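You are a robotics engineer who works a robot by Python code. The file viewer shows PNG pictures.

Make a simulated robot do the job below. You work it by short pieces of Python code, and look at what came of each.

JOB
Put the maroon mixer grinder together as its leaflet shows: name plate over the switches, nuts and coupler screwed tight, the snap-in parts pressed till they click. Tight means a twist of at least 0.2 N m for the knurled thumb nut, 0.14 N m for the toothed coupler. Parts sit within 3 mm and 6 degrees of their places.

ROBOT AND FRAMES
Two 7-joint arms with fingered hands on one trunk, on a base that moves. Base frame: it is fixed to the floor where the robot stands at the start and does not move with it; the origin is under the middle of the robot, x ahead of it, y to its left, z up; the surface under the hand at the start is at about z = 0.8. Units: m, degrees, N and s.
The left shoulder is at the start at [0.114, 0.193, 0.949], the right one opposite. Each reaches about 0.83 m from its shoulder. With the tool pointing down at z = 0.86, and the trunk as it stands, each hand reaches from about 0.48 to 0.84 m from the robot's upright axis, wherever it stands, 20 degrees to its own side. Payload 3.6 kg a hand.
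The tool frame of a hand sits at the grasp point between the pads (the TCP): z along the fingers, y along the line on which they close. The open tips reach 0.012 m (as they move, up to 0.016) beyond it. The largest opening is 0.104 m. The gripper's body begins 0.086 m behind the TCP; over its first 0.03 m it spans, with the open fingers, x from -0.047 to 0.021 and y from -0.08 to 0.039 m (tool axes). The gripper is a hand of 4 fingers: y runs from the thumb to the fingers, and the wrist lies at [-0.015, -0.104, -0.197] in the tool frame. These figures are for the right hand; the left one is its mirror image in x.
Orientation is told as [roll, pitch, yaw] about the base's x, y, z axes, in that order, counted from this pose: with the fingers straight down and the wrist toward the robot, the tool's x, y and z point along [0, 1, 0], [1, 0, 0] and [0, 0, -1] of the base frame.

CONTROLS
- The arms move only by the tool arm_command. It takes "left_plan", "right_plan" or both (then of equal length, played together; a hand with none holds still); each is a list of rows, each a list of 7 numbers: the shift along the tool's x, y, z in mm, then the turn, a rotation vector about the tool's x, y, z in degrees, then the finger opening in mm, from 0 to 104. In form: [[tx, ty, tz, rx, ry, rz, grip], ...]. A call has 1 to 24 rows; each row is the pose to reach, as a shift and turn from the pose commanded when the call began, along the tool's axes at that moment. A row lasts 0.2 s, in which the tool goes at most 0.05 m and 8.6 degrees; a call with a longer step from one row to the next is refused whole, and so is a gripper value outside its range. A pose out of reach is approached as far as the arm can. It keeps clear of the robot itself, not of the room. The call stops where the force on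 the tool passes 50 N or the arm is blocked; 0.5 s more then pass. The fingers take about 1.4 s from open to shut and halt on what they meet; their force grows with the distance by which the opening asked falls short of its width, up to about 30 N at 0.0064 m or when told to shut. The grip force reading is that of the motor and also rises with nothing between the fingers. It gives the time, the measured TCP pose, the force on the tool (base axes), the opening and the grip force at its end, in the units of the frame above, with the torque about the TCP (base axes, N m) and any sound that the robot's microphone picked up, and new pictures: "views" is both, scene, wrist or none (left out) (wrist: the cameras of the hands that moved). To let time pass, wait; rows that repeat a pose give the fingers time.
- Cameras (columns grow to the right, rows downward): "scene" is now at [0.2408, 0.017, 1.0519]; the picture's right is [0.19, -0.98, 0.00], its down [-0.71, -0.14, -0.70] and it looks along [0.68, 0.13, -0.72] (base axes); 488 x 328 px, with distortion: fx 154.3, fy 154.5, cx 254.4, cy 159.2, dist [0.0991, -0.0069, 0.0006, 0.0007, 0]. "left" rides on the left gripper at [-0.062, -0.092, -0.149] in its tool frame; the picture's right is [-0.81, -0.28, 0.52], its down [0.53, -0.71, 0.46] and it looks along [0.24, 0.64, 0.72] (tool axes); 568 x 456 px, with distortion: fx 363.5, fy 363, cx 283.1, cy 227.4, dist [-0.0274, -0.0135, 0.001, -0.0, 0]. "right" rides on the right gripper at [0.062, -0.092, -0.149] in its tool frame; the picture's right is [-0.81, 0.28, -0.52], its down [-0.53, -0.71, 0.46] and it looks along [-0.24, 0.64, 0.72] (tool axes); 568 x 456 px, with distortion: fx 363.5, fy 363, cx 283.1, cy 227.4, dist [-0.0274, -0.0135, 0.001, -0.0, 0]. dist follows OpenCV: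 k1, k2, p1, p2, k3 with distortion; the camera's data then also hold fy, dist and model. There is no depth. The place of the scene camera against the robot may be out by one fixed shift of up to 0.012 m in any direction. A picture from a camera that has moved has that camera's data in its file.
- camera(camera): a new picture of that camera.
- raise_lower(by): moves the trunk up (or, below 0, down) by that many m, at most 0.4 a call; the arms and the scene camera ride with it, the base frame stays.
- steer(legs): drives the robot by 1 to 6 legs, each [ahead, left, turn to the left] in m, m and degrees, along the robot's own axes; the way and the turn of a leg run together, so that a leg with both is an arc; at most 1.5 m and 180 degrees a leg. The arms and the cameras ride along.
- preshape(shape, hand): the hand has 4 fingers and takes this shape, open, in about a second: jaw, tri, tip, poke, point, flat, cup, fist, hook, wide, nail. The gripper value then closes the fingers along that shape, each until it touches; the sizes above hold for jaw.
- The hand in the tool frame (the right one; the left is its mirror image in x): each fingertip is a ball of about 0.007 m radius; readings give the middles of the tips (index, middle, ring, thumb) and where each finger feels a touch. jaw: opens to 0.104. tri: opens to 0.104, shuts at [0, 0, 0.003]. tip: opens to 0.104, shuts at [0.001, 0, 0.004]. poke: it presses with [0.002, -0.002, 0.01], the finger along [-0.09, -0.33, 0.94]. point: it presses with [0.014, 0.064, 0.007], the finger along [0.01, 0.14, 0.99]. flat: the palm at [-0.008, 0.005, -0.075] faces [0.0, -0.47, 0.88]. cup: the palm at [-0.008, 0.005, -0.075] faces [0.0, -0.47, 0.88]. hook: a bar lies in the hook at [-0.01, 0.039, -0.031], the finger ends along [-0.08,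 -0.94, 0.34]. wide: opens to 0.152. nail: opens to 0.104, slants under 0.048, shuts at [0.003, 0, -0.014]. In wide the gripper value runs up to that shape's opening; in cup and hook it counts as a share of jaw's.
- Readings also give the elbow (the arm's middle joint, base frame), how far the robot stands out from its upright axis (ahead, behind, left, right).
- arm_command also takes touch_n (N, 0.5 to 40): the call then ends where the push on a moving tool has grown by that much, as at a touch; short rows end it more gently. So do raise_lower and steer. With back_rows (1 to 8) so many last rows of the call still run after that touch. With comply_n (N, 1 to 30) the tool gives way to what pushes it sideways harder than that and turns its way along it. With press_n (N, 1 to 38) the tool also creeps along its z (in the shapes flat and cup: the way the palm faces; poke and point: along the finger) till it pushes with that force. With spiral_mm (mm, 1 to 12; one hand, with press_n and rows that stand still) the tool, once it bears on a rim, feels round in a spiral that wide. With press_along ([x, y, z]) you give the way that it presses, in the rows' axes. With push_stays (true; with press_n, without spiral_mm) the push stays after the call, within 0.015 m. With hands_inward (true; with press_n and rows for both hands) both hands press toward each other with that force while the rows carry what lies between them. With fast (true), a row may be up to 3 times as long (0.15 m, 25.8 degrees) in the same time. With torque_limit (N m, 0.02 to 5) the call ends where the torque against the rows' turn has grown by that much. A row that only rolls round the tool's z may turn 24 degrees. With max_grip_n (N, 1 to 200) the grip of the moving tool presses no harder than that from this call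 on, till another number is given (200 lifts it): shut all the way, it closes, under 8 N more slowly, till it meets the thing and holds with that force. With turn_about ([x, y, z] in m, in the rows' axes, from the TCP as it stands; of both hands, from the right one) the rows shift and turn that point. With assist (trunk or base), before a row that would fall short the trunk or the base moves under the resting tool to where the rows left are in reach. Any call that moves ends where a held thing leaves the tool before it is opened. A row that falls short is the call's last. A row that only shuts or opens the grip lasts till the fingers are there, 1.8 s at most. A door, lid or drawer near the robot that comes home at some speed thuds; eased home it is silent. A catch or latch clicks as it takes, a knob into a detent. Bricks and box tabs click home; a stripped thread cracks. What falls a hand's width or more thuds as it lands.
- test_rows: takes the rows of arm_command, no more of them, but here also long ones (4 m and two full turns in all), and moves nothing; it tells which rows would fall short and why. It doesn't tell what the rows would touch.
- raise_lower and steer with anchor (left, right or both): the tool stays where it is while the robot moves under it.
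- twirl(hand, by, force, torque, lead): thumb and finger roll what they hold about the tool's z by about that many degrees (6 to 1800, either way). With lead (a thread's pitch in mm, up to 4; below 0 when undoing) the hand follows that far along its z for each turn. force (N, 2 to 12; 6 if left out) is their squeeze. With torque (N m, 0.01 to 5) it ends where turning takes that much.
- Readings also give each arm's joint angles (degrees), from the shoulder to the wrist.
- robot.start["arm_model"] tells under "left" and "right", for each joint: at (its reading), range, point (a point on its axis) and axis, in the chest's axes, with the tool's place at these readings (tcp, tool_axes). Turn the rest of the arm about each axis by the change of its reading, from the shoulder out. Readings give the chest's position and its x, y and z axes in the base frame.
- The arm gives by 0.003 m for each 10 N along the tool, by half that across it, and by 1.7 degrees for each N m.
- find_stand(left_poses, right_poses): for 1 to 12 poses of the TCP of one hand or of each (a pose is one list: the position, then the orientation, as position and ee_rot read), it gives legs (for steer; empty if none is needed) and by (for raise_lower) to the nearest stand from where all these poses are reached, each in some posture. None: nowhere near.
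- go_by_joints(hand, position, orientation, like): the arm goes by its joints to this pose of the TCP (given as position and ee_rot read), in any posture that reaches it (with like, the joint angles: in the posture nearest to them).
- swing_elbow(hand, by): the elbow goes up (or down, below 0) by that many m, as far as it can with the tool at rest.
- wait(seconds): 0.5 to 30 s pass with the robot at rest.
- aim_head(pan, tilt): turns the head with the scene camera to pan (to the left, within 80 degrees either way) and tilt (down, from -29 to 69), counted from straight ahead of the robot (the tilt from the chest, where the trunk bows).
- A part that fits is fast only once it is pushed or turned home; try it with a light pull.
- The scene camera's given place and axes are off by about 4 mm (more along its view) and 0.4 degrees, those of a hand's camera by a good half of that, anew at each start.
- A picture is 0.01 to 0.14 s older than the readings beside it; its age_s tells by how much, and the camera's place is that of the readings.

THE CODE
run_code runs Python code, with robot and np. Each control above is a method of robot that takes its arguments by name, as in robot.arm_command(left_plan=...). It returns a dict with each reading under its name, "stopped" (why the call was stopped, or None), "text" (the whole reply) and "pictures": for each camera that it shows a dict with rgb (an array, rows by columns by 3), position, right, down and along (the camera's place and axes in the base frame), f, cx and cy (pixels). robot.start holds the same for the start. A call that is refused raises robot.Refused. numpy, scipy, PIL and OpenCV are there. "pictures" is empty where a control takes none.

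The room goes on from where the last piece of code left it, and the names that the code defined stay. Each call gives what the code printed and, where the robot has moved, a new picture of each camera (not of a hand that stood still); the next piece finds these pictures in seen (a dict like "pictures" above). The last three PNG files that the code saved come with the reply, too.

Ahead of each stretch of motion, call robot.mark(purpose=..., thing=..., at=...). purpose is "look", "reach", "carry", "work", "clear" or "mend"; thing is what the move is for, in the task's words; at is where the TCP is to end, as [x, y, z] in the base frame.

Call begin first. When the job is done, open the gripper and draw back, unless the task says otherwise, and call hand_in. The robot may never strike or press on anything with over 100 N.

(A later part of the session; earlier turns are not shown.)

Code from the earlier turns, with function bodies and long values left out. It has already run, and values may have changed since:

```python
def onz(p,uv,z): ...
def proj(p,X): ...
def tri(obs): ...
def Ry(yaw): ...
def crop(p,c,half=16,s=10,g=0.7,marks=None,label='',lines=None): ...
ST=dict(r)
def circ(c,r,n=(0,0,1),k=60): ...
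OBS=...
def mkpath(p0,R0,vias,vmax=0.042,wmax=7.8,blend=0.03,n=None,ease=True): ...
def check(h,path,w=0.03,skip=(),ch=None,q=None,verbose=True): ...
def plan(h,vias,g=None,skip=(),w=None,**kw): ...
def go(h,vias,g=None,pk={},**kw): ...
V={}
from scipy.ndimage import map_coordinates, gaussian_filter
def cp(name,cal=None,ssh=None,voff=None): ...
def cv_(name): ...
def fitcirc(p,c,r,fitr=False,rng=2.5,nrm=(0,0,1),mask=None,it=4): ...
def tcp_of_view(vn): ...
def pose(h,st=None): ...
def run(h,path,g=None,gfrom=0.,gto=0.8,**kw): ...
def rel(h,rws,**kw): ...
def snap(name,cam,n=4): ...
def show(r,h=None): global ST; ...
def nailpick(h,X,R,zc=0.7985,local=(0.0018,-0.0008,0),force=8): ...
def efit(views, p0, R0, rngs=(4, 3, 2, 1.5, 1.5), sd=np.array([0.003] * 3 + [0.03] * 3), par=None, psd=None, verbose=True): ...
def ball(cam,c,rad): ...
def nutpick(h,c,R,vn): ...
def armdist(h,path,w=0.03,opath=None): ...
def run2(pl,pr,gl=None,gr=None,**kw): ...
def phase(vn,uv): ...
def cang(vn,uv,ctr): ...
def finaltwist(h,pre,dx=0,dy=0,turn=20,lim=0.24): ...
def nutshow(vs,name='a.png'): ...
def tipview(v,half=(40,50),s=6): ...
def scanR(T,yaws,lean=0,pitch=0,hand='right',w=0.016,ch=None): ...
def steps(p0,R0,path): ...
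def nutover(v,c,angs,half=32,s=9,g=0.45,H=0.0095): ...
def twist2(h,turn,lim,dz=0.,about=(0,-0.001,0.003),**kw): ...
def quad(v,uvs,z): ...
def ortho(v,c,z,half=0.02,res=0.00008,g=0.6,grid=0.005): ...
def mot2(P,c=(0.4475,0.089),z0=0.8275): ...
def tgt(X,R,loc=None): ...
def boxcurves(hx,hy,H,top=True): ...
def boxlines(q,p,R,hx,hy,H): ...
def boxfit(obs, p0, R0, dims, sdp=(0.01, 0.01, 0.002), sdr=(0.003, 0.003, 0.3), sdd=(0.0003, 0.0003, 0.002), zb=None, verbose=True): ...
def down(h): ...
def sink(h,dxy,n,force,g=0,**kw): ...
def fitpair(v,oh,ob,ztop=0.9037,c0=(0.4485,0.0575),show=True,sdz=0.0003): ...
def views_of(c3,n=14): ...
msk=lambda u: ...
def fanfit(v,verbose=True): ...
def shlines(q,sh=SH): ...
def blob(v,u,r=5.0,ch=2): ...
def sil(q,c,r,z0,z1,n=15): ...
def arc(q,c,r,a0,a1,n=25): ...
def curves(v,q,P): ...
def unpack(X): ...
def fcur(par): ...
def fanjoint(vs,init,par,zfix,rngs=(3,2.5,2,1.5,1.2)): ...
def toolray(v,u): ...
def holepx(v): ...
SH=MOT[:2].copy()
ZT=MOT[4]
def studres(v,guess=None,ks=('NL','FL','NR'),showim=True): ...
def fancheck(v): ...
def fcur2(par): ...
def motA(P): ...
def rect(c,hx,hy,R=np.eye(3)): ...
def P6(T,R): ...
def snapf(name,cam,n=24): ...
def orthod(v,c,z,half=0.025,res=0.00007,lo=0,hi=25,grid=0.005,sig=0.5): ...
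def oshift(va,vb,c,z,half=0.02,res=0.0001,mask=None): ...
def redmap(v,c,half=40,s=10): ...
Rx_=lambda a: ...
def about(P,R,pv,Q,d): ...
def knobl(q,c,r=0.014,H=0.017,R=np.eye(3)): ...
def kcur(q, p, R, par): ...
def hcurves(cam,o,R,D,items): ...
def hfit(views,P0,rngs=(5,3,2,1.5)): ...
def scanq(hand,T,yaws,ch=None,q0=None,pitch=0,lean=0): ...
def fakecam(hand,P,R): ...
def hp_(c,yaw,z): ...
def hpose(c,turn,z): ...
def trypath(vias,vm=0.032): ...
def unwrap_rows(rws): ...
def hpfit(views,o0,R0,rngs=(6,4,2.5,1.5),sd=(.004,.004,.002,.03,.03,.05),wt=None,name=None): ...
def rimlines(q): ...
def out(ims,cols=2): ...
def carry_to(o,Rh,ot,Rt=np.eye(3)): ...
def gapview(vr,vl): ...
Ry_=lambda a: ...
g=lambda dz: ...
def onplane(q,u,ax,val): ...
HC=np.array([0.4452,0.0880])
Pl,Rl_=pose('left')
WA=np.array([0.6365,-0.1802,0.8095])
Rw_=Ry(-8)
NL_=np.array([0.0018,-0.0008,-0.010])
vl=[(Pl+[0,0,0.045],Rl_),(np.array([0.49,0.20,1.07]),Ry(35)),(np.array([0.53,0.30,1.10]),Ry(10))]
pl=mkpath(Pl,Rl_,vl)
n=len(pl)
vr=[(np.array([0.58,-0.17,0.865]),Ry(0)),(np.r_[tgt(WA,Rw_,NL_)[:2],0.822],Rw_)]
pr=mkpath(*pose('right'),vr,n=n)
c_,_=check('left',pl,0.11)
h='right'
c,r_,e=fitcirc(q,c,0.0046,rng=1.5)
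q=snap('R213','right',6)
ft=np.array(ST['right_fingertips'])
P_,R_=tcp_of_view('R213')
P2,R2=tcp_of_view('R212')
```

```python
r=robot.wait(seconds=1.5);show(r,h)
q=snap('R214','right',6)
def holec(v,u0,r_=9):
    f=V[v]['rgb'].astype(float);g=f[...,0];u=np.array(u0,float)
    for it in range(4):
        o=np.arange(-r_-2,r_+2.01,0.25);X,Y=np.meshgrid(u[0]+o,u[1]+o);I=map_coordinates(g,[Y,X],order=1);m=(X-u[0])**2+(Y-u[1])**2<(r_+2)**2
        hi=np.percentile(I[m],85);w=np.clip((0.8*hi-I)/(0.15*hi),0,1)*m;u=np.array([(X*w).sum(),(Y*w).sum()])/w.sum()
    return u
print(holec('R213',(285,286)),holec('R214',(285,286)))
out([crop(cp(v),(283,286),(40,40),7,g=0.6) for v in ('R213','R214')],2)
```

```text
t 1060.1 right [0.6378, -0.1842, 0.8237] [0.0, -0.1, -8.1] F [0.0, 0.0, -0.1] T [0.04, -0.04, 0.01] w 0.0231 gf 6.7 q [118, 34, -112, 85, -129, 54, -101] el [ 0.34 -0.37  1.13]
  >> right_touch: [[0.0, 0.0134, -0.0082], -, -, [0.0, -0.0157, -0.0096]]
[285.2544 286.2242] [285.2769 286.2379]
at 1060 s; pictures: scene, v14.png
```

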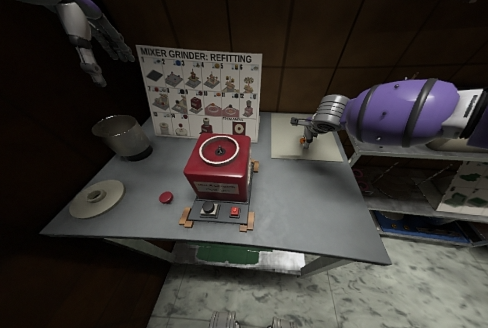

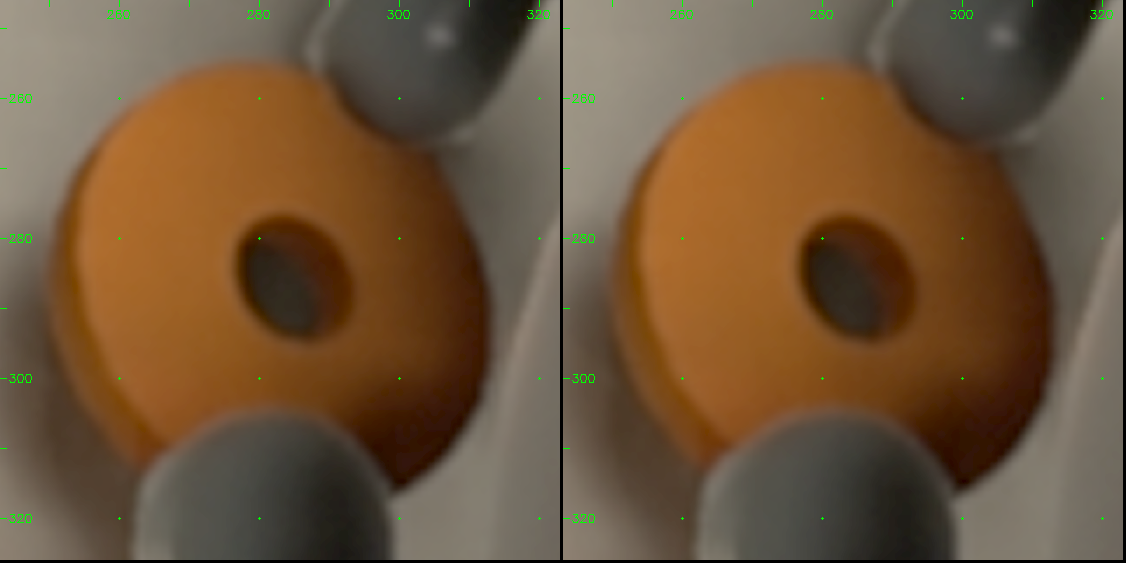

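```python
OBS.pop('wa',None)
o_,d_=toolray('R214',(285.3,286));WL=o_+d_*(-0.0095-o_[2])/d_[2];print(WL*1000)
WB=WL+[0,0,0.004];Rq=Ry(-5)
P_,R_=pose(h);Tq=tgt(np.r_[SH,ZT+0.025],Rq,WB)
vias=[(np.array([0.58,-0.10,0.96]),R_),(np.array([0.49,0.02,1.005]),Rq),(Tq,Rq)]
pa=plan(h,vias,0,w=0.032,skip=('table',),blend=0.04,vmax=0.03);print(min(armdist(h,pa,0.032)))
r=run(h,pa,0)
q=snap('R215','right',8);P_,R_=tcp_of_view('R215');print(holec('R215',(285,286)))
out([crop(q,(255,305),(60,55),7,g=0.5,lines=[proj(q,circ(np.r_[SH,ZT],0.003)),proj(q,circ(np.r_[SH,0.951],0.0039)),proj(q,circ(P_+R_@WL,0.016))])],1)
```

```text
[ 3.4735 -0.0482 -9.5   ]
check right 16 rows; unreach [] clear [(0.031, 'housing', 'row15', 's0'), (0.07, 'coup', 'row0', 's1'), (0.135, 'side', 'row0', 's13')] q [ 137.    2.  -98.  106. -111.   91.  -71.]
every row is in reach
(np.float64(0.104), 25, 11)
t 1063.8 right [0.4465, 0.0813, 0.9888] [-0.5, 0.1, -5.1] F [-0.5, -0.6, -0.1] T [-0.01, 0.0, -0.02] w 0.0231 gf 7.1 q [138, 2, -98, 106, -110, 90, -71] el [ 0.37 -0.21  1.24]
  >> right_touch: [[-0.0008, 0.0143, -0.0081], -, -, [0.0003, -0.0158, -0.0085]]
   est [0.4466 0.0818 0.9891] [-0.32  0.06 -5.06]
[294.1828 282.1403]
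at 1064 s; pictures: scene, right, v15.png
```

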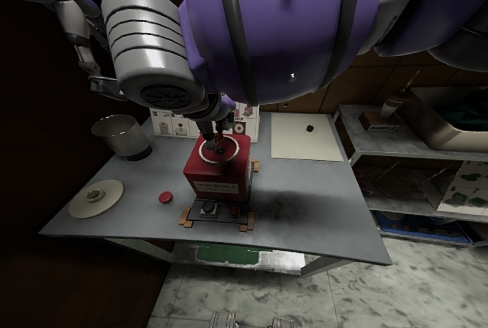

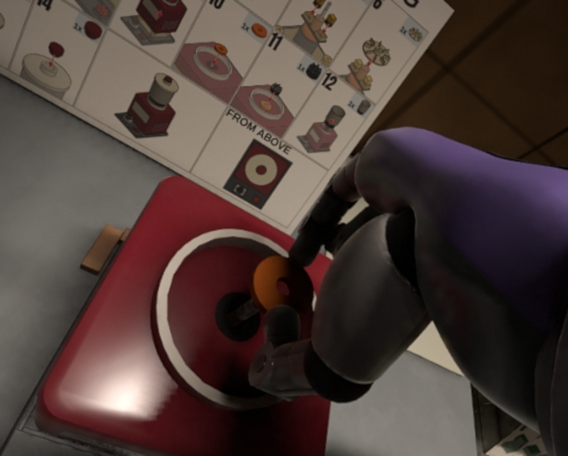

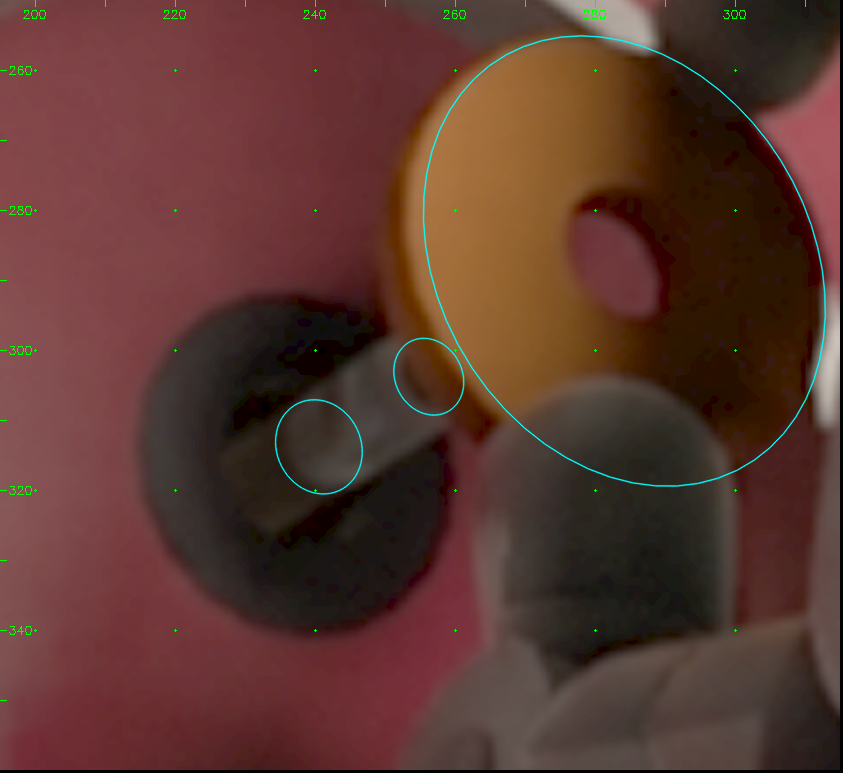

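```python
o_,d_=toolray('R215',(284.7,286));WL=o_+d_*(-0.0095-o_[2])/d_[2];WB=WL+[0,0,0.004];print(WL*1000)
c15,_,e=fitcirc(cp('R215'),np.r_[HC,0.963],0.044,mask=lambda u:(u[:,0]<245)|((u[:,1]<250)&(u[:,0]<262)));print(c15,e)
r=go(h,[(tgt(np.r_[SH,ZT+0.0022],Rq,WB),Rq)],0,pk=dict(vmax=0.010))
q=snapf('R216','right',12);P_,R_=tcp_of_view('R216')
c16,_,e=fitcirc(q,np.r_[HC,0.963],0.044,mask=lambda u:(u[:,0]<245)|((u[:,1]<245)&(u[:,0]<262)));print(c16,e)
sh=SH+(c16-c15)[:2];print('tip in tool',(R_.T@(np.r_[sh,ZT]-P_)*1000).round(2),WB*1000)
out([crop(q,(272,295),(42,42),10,g=0.45,lines=[proj(q,circ(np.r_[sh,ZT],0.003)),proj(q,circ(P_+R_@WL,0.016))]),crop(q,(272,295),(42,42),10,g=0.4)],2)
```

```text
[ 3.7662 -0.2244 -9.5   ]
[0.4456 0.0872 0.963 ] 0.2963756594049269
t 1064.9 right [0.4467, 0.0824, 0.9664] [0.2, 0.1, -4.7] F [0.1, 0.4, 0.0] T [0.01, 0.01, -0.02] w 0.0231 gf 7.1 q [136, 2, -100, 107, -113, 89, -69] el [ 0.37 -0.2   1.22]
  >> right_touch: [[-0.0003, 0.0135, -0.0082], -, -, [0.0, -0.0155, -0.0081]]
   est [0.4468 0.0825 0.9668] [ 0.06  0.03 -4.91]
[0.4456 0.0874 0.963 ] 0.3809491476620345
tip in tool [ 3.82 -0.21 -3.53] [ 3.7662 -0.2244 -5.5   ]
at 1065 s; pictures: scene, right, v16.png
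```

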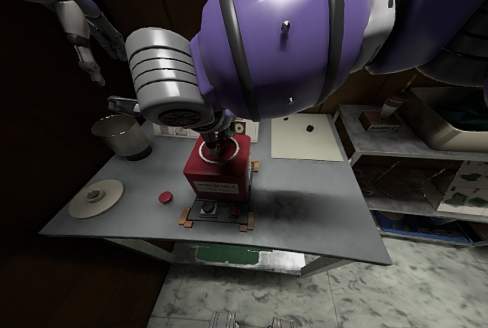

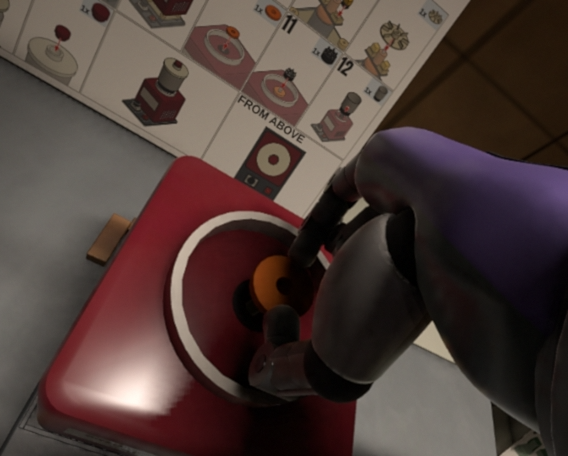

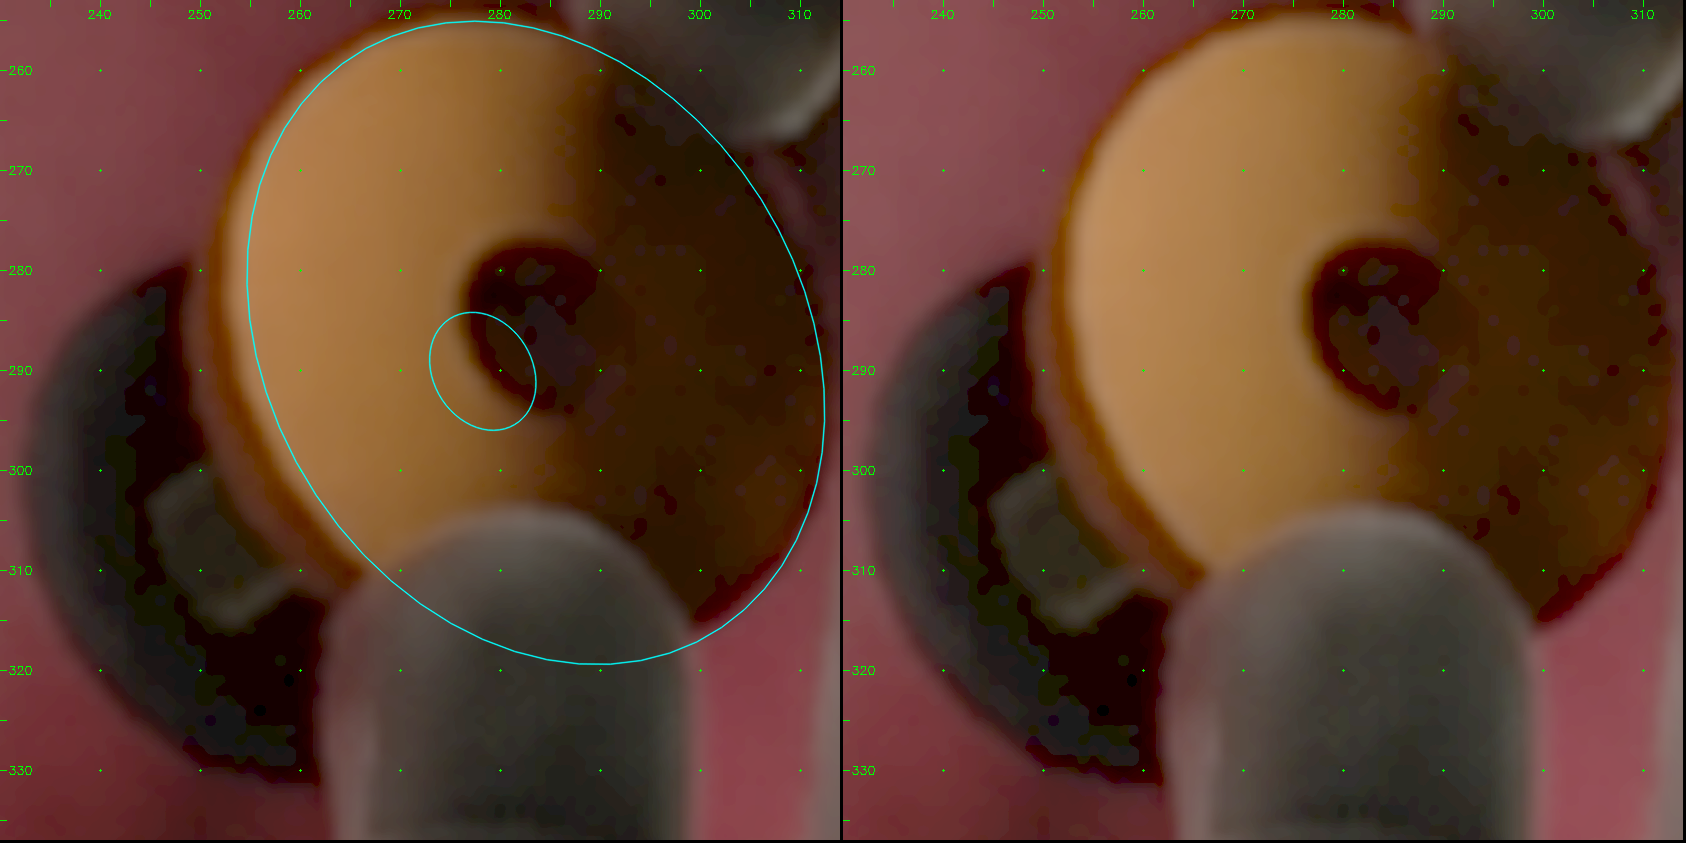

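```python
P_,R_=pose(h)
r=run(h,[(P_+[0,0,-z],R_) for z in (0.001,0.0025,0.004,0.0055,0.007,0.009)],0,touch_n=1.8)
q=snapf('R217','right',8)
out([crop(q,(272,295),(42,42),10,g=0.4)],2)
```

```text
STOP: stopped in row 5 (right hand): the force on the tool changed by as much as was asked; the commanded pose now lies on the row's line, as far along as the tool got
t 1066.3 right [0.4472, 0.0827, 0.9642] [0.3, 0.1, -4.7] F [-0.4, -1.1, -0.1] T [0.01, 0.03, -0.02] w 0.0229 gf 7.2 q [135, 2, -100, 107, -113, 89, -69] el [ 0.37 -0.21  1.22]
  >> right_touch: [[-0.0007, 0.0136, -0.0081], -, -, [-0.0009, -0.016, -0.007]]
   est [0.4469 0.0828 0.9642] [ 0.12  0.04 -4.82]
at 1066 s; pictures: scene, v17.png
```

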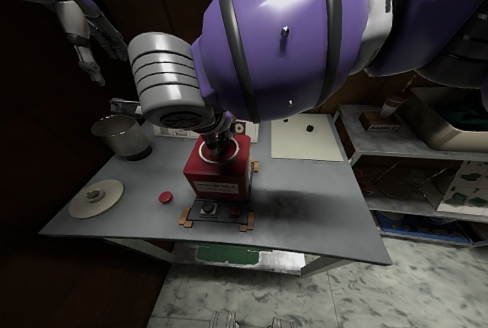

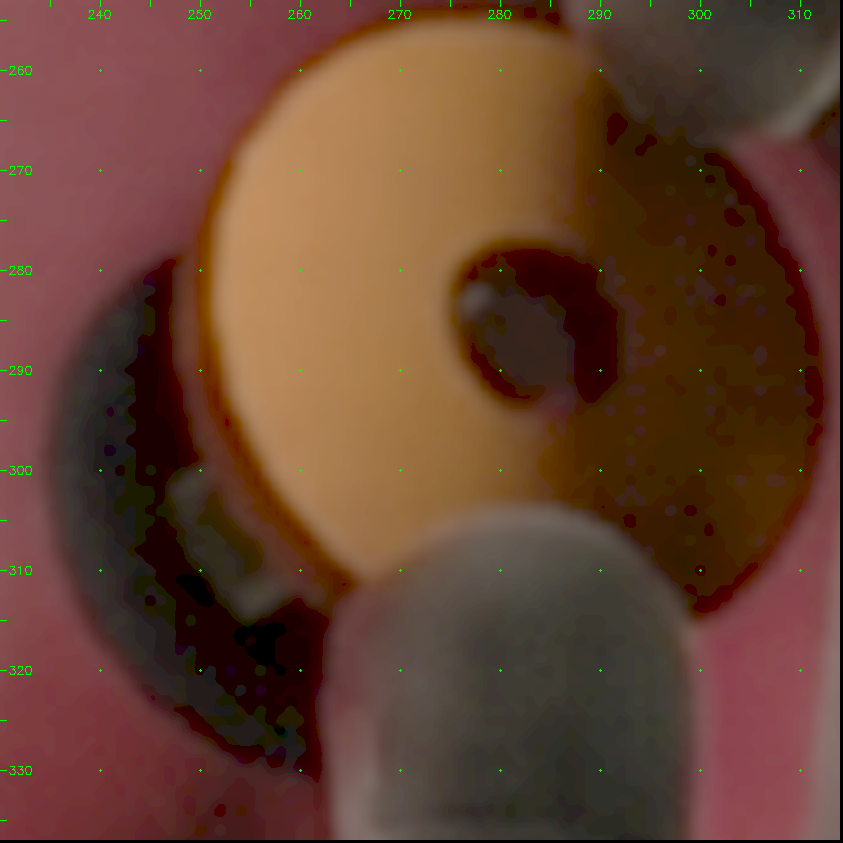

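```python
def wfit(v,R0=None,p0=None):
    q=cp(v);P_,R_=tcp_of_view(v);t=lambda a0,a1,n:np.radians(np.linspace(a0,a1,n));A=lambda r,z,a:np.c_[r*np.cos(a),r*np.sin(a),np.full(len(a),z)]
    cs=[A(0.016,0,t(25,150,24)),A(0.016,0,t(225,325,18)),A(0.0046,0,t(0,345,24))]
    p0=P_+R_@WL if p0 is None else p0
    p,R=efit([(q,cs)],p0,np.eye(3) if R0 is None else R0,rngs=(3,2,1.5,1.2),sd=np.array([.002,.002,.0007,.2,.2,.0001]),verbose=False)
    print(v,'top in tool',(R_.T@(p-P_)*1000).round(2),'normal',np.degrees(R[:,2][:2]).round(1),'bottom',(R_.T@(p-0.004*R[:,2]-P_)*1000).round(2))
    return p,R,[proj(q,p+C@R.T) for C in cs]
ims=[]
for v in ('R212','R214','R216','R217'):
    p,R,L=wfit(v);ims.append(crop(cp(v),(280,288),(38,38),6,g=0.4,lines=L,label=v))
q=cp('R217');P_,R_=tcp_of_view('R217')
c17,_,e=fitcirc(q,np.r_[HC,0.963],0.044,mask=lambda u:(u[:,0]<245)|((u[:,1]<245)&(u[:,0]<262)));sh=SH+(c17-c15)[:2];print('tip in tool',(R_.T@(np.r_[sh,ZT]-P_)*1000).round(2))
ims.append(crop(q,(282,287),14,16,g=0.3,lines=[proj(q,circ(np.r_[sh,ZT],0.003))]))
out(ims,3)
```

```text
R212 top in tool [  3.34  -0.21 -10.57] normal [-0.1  0.5] bottom [ 3.31 -0.2  -6.57]
R214 top in tool [ 3.18  0.94 -8.02] normal [-1.7  3.2] bottom [ 2.97  1.09 -4.03]
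R216 top in tool [ 4.05  0.05 -9.3 ] normal [-1.1  4.8] bottom [ 3.72  0.15 -5.31]
R217 top in tool [ 4.48 -0.24 -9.16] normal [-1.2  6. ] bottom [ 4.06 -0.11 -5.18]
tip in tool [ 3.94 -0.03 -5.79]
at 1066 s; pictures: v18.png
```

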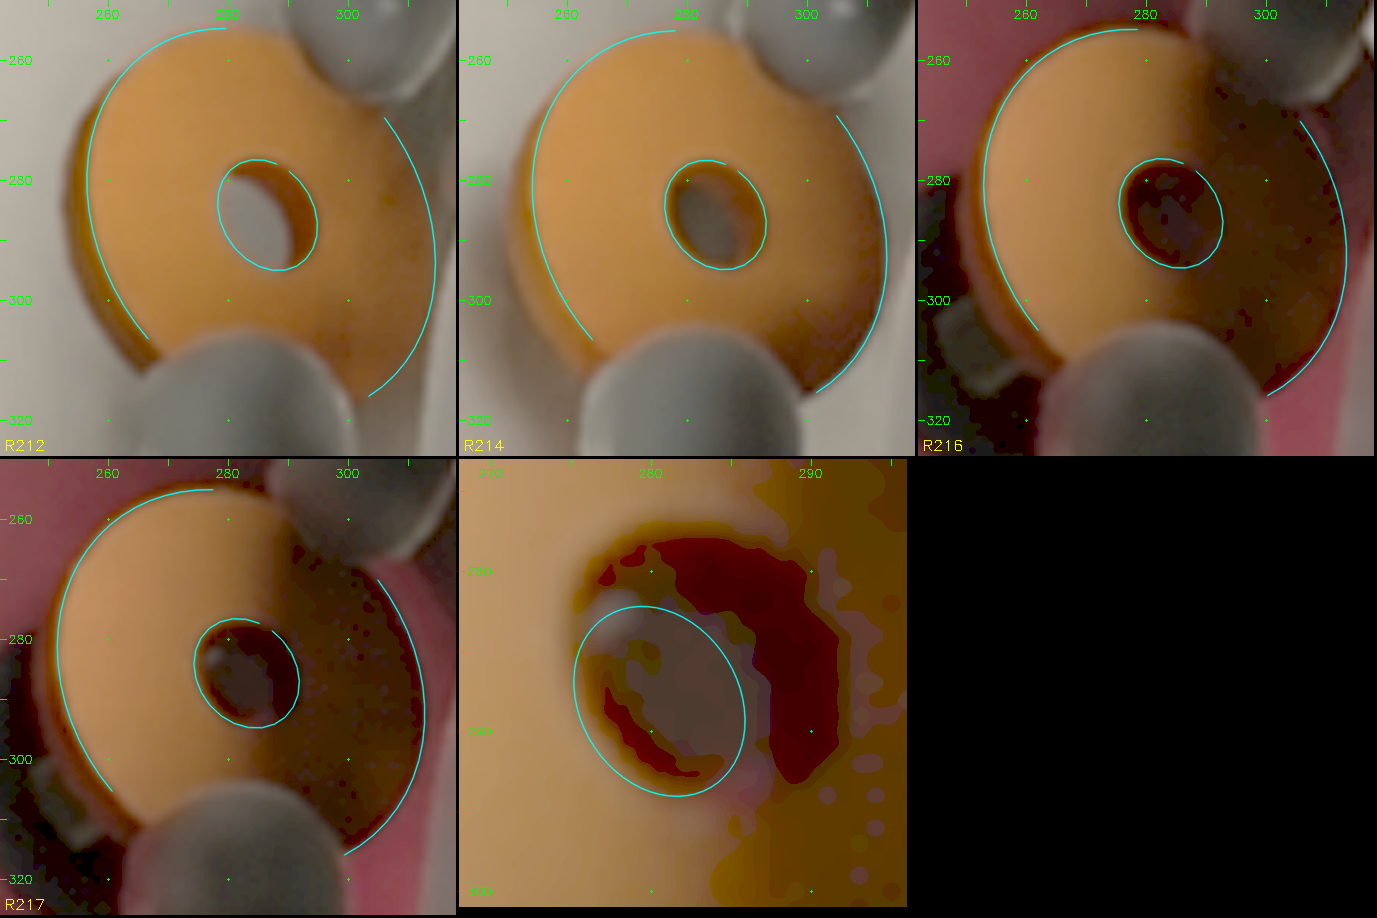

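```python
P_,R_=pose(h);pv=np.r_[SH,ZT]
pa=[about(P_,R_,pv,Rx_(a),np.array([0.0001,-0.0004,-z/1000])) for a,z in ((2,-0.3),(4.5,0),(4.5,1.5),(4.5,3),(4.5,4.5),(4.5,6.5),(4.5,9))]
r=run(h,pa,0,touch_n=2.5)
q=snapf('R218','right',8)
out([crop(q,(272,295),(42,42),10,g=0.4)],2)
```

```text
STOP: stopped in row 3 (right hand): the force on the tool changed by as much as was asked; the commanded pose now lies on the row's line, as far along as the tool got
t 1067.5 right [0.4468, 0.0827, 0.9644] [2.2, 0.3, -4.7] F [-0.3, 0.4, 1.0] T [0.03, 0.01, -0.02] w 0.0228 gf 6.8 q [135, 4, -100, 108, -114, 88, -68] el [ 0.37 -0.21  1.22]
  >> right_touch: [[0.0001, 0.0139, -0.0075], -, -, [-0.001, -0.0145, -0.0073]]
   est [0.4468 0.0827 0.9644] [ 2.2  0.3 -4.7]
at 1068 s; pictures: scene, v19.png
```

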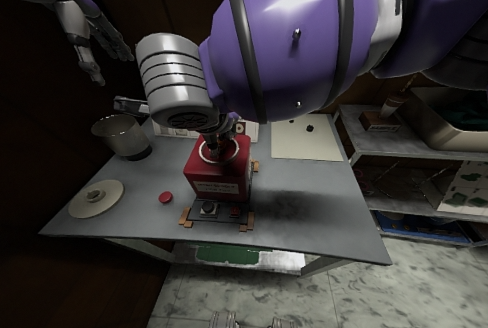

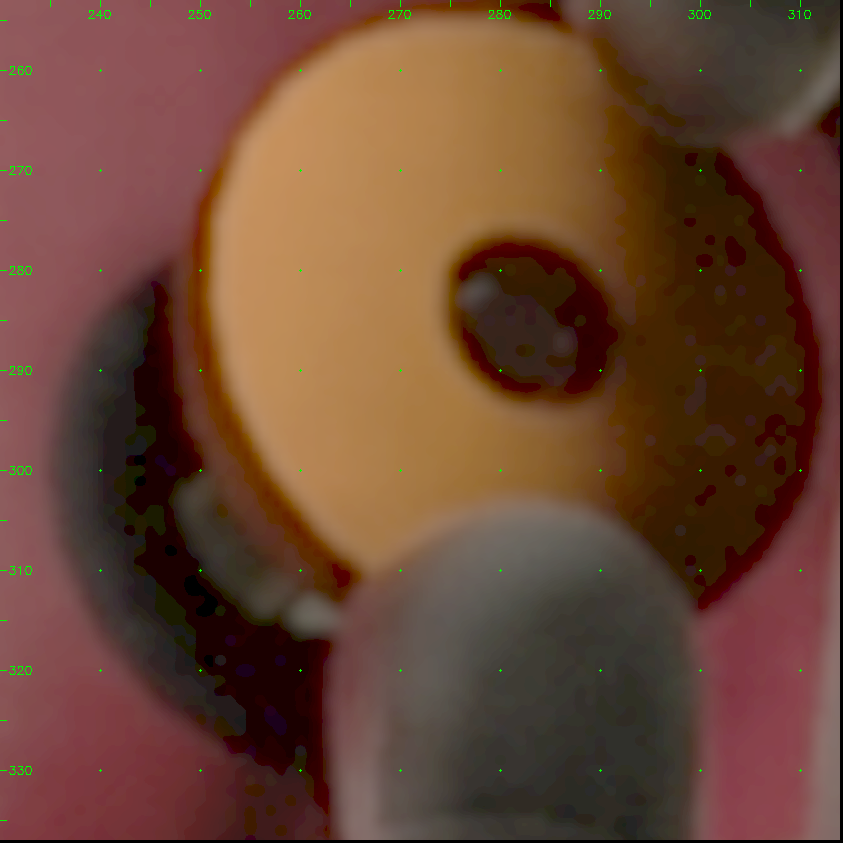

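```python
q=snapf('R218','right',40);P_,R_=tcp_of_view('R218')
def enh(v,lo,hi,ch=None,sig=0.3):
    f=V[v].get('f32',V[v]['rgb'].astype(np.float32));g=f[...,2] if ch=='b' else f@np.array([0.3,0.59,0.11])
    q=dict(cv_(v));q['rgb']=np.dstack([(np.clip((gaussian_filter(g,sig)-lo)/(hi-lo),0,1)*255).astype(np.uint8)]*3);return q
c18,_,e=fitcirc(q,np.r_[HC,0.963],0.044,mask=lambda u:(u[:,0]<245)|((u[:,1]<245)&(u[:,0]<262)));sh=SH+(c18-c15)[:2]
p,R,L=wfit('R218');print('tip in tool',(R_.T@(np.r_[sh,ZT]-P_)*1000).round(2))
Ls=[proj(q,circ(np.r_[sh,ZT],0.003)),proj(q,circ(p-0.004*R[:,2],0.0046,R[:,2])),L[2]]
ims=[crop(enh('R218',0,9),(282,286),14,18,g=0.8),crop(enh('R218',0,9),(282,286),14,18,g=0.8,lines=Ls),crop(enh('R215',0,25),(243,310),25,10,g=0.8,lines=[proj(cp('R215'),C) for C in sil(cp('R215'),SH,0.0039,0.945,0.97)])]
for v in ('L54','L55'):
    ql=cp(v);cl,_,e=fitcirc(ql,np.r_[HC,0.963],0.044,mask=lambda u:(u[:,0]>262)&(u[:,1]<370));s2=SH+(cl-c15)[:2];print(v,cl,e)
    ims.append(crop(enh(v,0,40),(285,298),25,10,g=0.7,lines=[proj(ql,circ(np.r_[s2,ZT],0.003))]+[proj(ql,C) for C in sil(ql,s2,0.0039,0.951,0.969)],label=v))
out(ims,3)
```

```text
R218 top in tool [ 4.8   0.01 -9.1 ] normal [0.2 3.7] bottom [ 4.38  0.04 -5.12]
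tip in tool [ 4.17  0.12 -5.9 ]
L54 [0.4462 0.088  0.963 ] 0.4002503337169551
L55 [0.4454 0.0886 0.963 ] 0.48377703345392065
at 1068 s; pictures: v20.png
```

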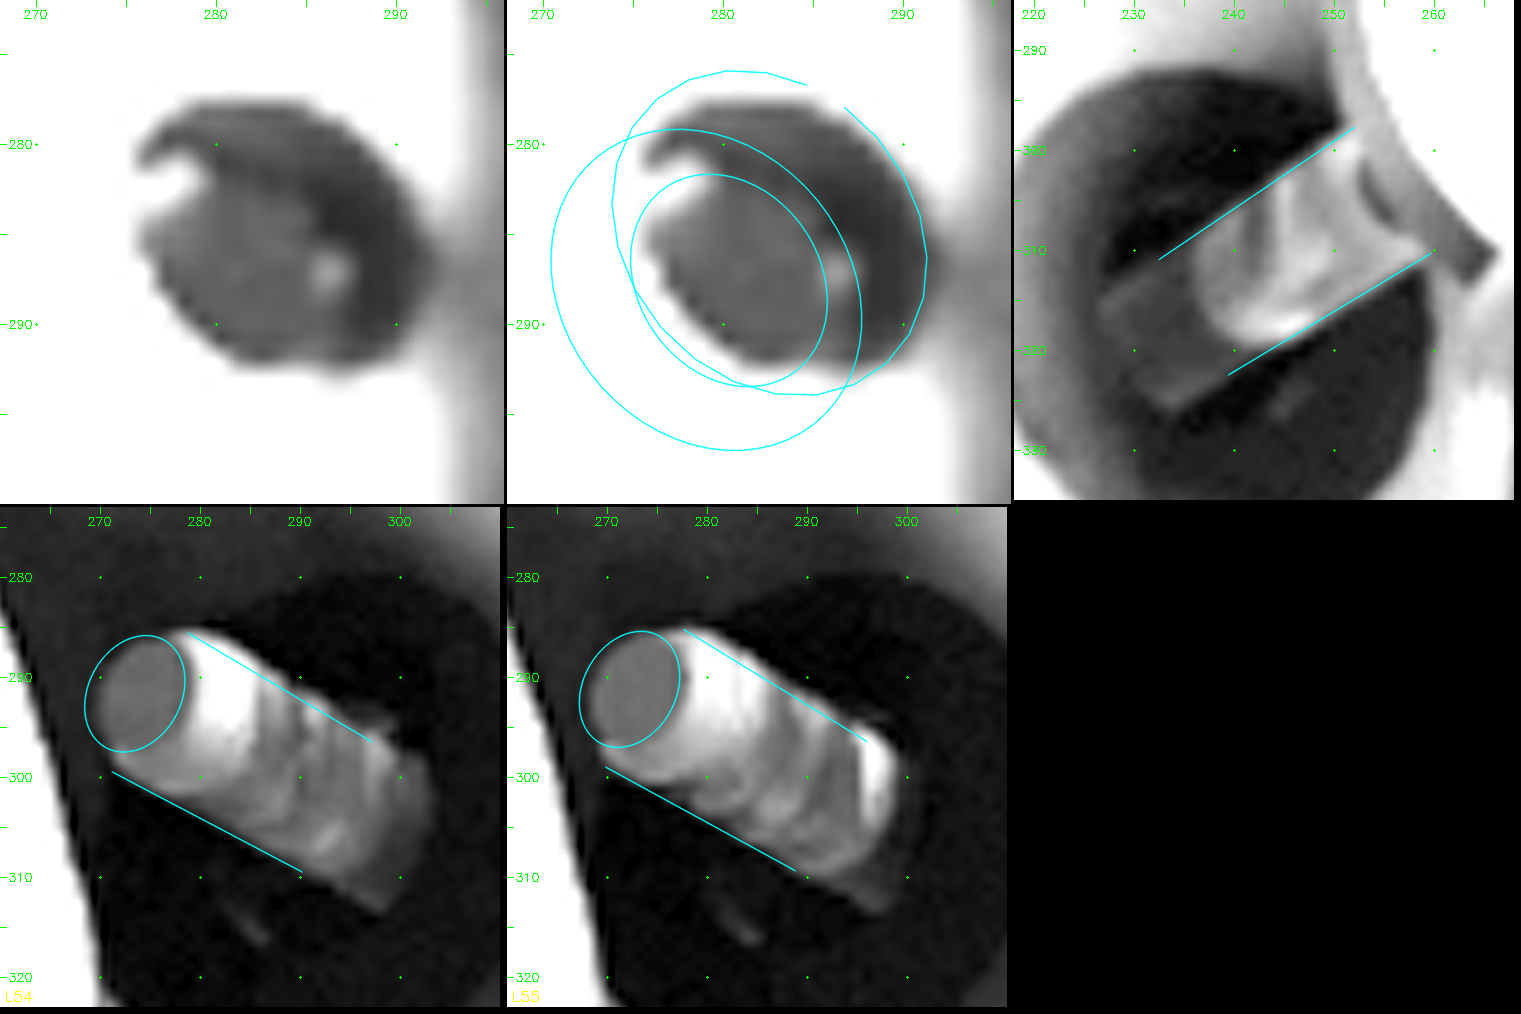

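```python
import inspect
print(pose('right'), ST['right_wrist_force'], ST['right_width'])
q=snapf('R219','right',16)
p,R,L=wfit('R219')
c=proj(q,p[None])[0]
t=np.radians(np.linspace(0,360,37));tip=np.c_[SH[0]+0.0029*np.cos(t),SH[1]+0.0029*np.sin(t),np.full(37,ZT)]
print(p,SH,ZT)
out([crop(cv_('R219'),c,60,7,0.6),crop(enh('R219',10,120),c,28,15,1.0,lines=L+[proj(q,tip)]),crop(enh('R219',10,120),c,28,15,1.0),crop(cv_('R219'),c,28,15,0.6)],2)
```

```text
(array([0.4468, 0.0827, 0.9642]), array([[ 0.0821,  0.9966, -0.0022],
       [ 0.9959, -0.082 ,  0.0394],
       [ 0.0391, -0.0054, -0.9992]])) [-0.3, 0.4, 1.0] 0.0228
R219 top in tool [ 4.8   0.02 -9.1 ] normal [0.3 3.8] bottom [ 4.37  0.04 -5.13]
[0.4473 0.0871 0.9734] [0.4469 0.0864] 0.9702411522379136
at 1068 s; pictures: v21.png
```

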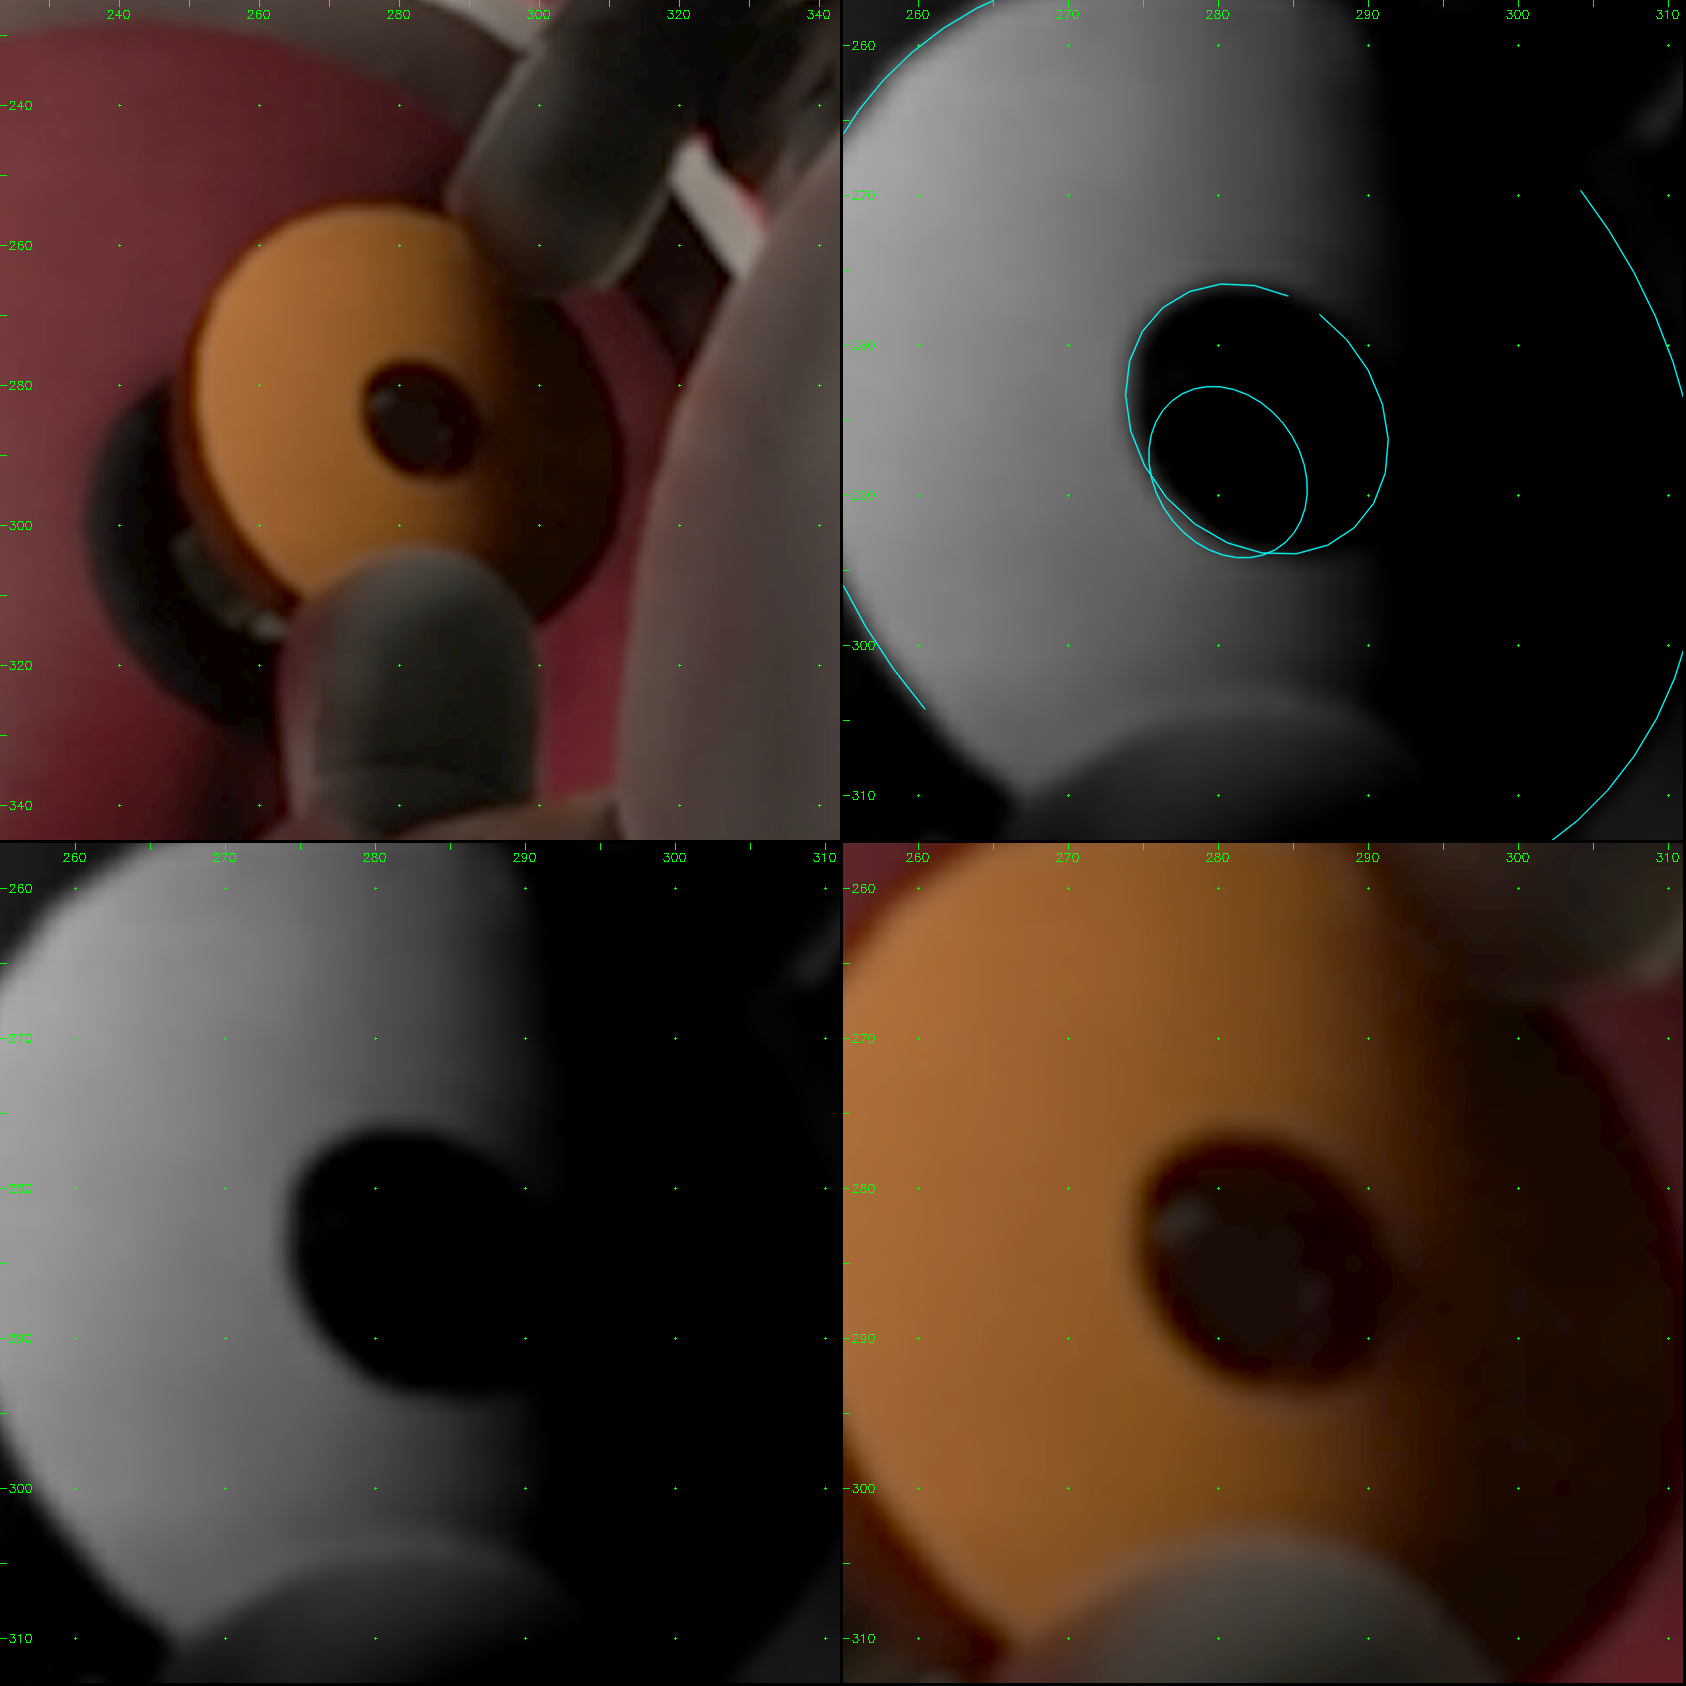

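```python
h='right'
P_,R_=pose(h)
robot.mark(purpose='carry',thing='orange washer',at=[0.4474,0.0821,0.946])
dd=lambda v:np.r_[R_.T@np.array(v,float),0,0,0,0]
r=rel(h,[dd([0.3,-0.3,1.0]),dd([0.6,-0.7,1.0]),dd([0.6,-0.7,0.]),dd([0.6,-0.7,-1.]),dd([0.6,-0.7,-2.]),dd([0.6,-0.7,-3.5]),dd([0.6,-0.7,-5.])],touch_n=2.0)
q=snapf('R220','right',8)
p,R,L=wfit('R220')
c=proj(q,p[None])[0]
out([crop(cv_('R220'),c,60,7,0.6),crop(enh('R220',0,30),c,28,15,1.0,lines=L+[proj(q,tip)])],2)
```

```text
t 1069.2 right [0.4464, 0.0813, 0.9586] [2.2, 0.3, -4.7] F [-0.7, -1.1, -0.2] T [-0.03, -0.01, 0.02] w 0.0225 gf 6.8 q [134, 4, -101, 108, -115, 87, -67] el [ 0.37 -0.21  1.22]
  >> right_touch: [[0.0006, 0.0136, -0.008], -, -, [-0.0011, -0.0154, -0.0066]]
   est [0.4473 0.0819 0.959 ] [ 2.25  0.31 -4.7 ]
R220 top in tool [ 5.22  0.17 -8.29] normal [-0.8  6.6] bottom [ 4.61  0.29 -4.33]
at 1069 s; pictures: scene, right, v22.png
```

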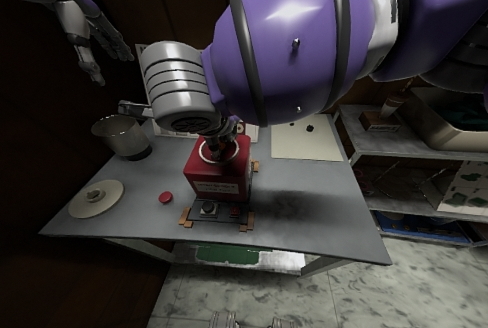

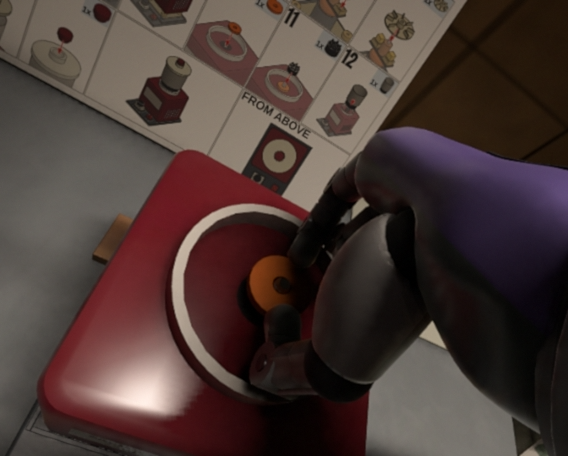

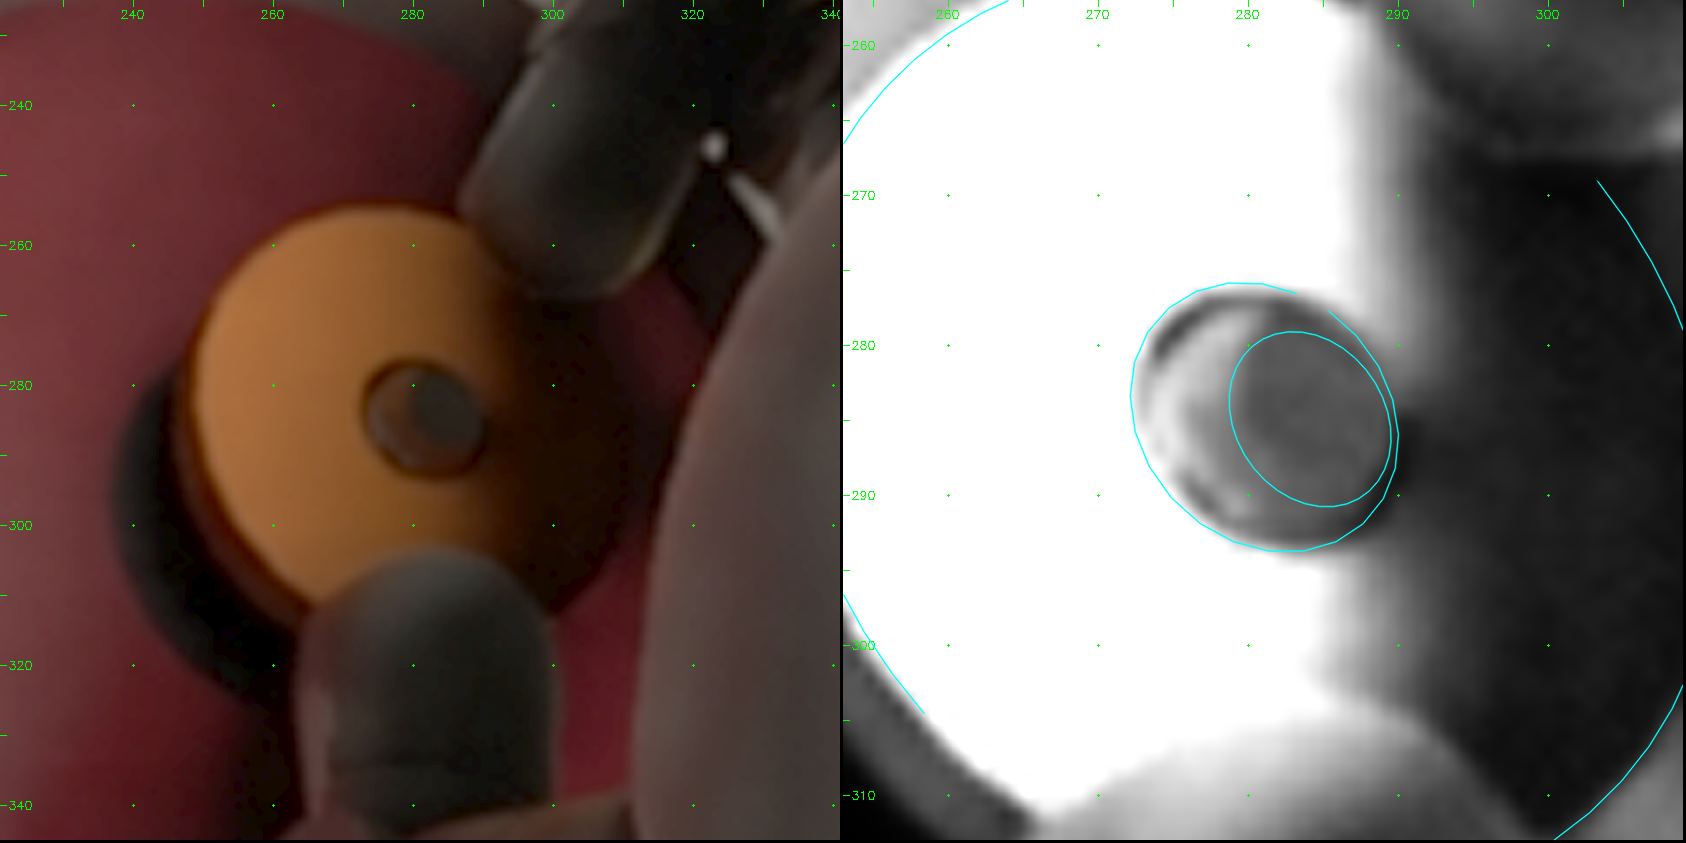

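```python
P_,R_=pose(h)
dd=lambda v:np.r_[R_.T@np.array(v,float),0,0,0,0]
r=rel(h,[dd([0,0.1*min(i+1,3),-z]) for i,z in enumerate([2.5,5,7.5,10,12,13.5,15])],touch_n=2.5)
q=snapf('R221','right',8)
p,R,L=wfit('R221');print(p)
c=proj(q,p[None])[0]
out([crop(cv_('R221'),c,60,7,0.6),crop(enh('R221',0,40),c,28,15,1.0,lines=L+[proj(q,tip)])],2)
```

```text
STOP: stopped in row 4 (right hand): the force on the tool changed by as much as was asked; the commanded pose now lies on the row's line, as far along as the tool got
t 1070.5 right [0.4474, 0.0826, 0.9543] [2.2, 0.3, -4.7] F [0.0, -3.7, 0.6] T [0.06, -0.01, 0.03] w 0.0219 gf 6.7 q [134, 3, -101, 108, -115, 87, -67] el [ 0.37 -0.22  1.22]
  >> right_touch: [[-0.0005, 0.0134, -0.0075], -, -, [-0.0009, -0.0162, -0.0077]]
   est [0.4474 0.082  0.9543] [ 2.24  0.31 -4.71]
R221 top in tool [ 5.19 -0.74 -9.56] normal [-1.2  4.6] bottom [ 4.72 -0.61 -5.59]
[0.4471 0.0869 0.9636]
at 1071 s; pictures: scene, right, v23.png
```

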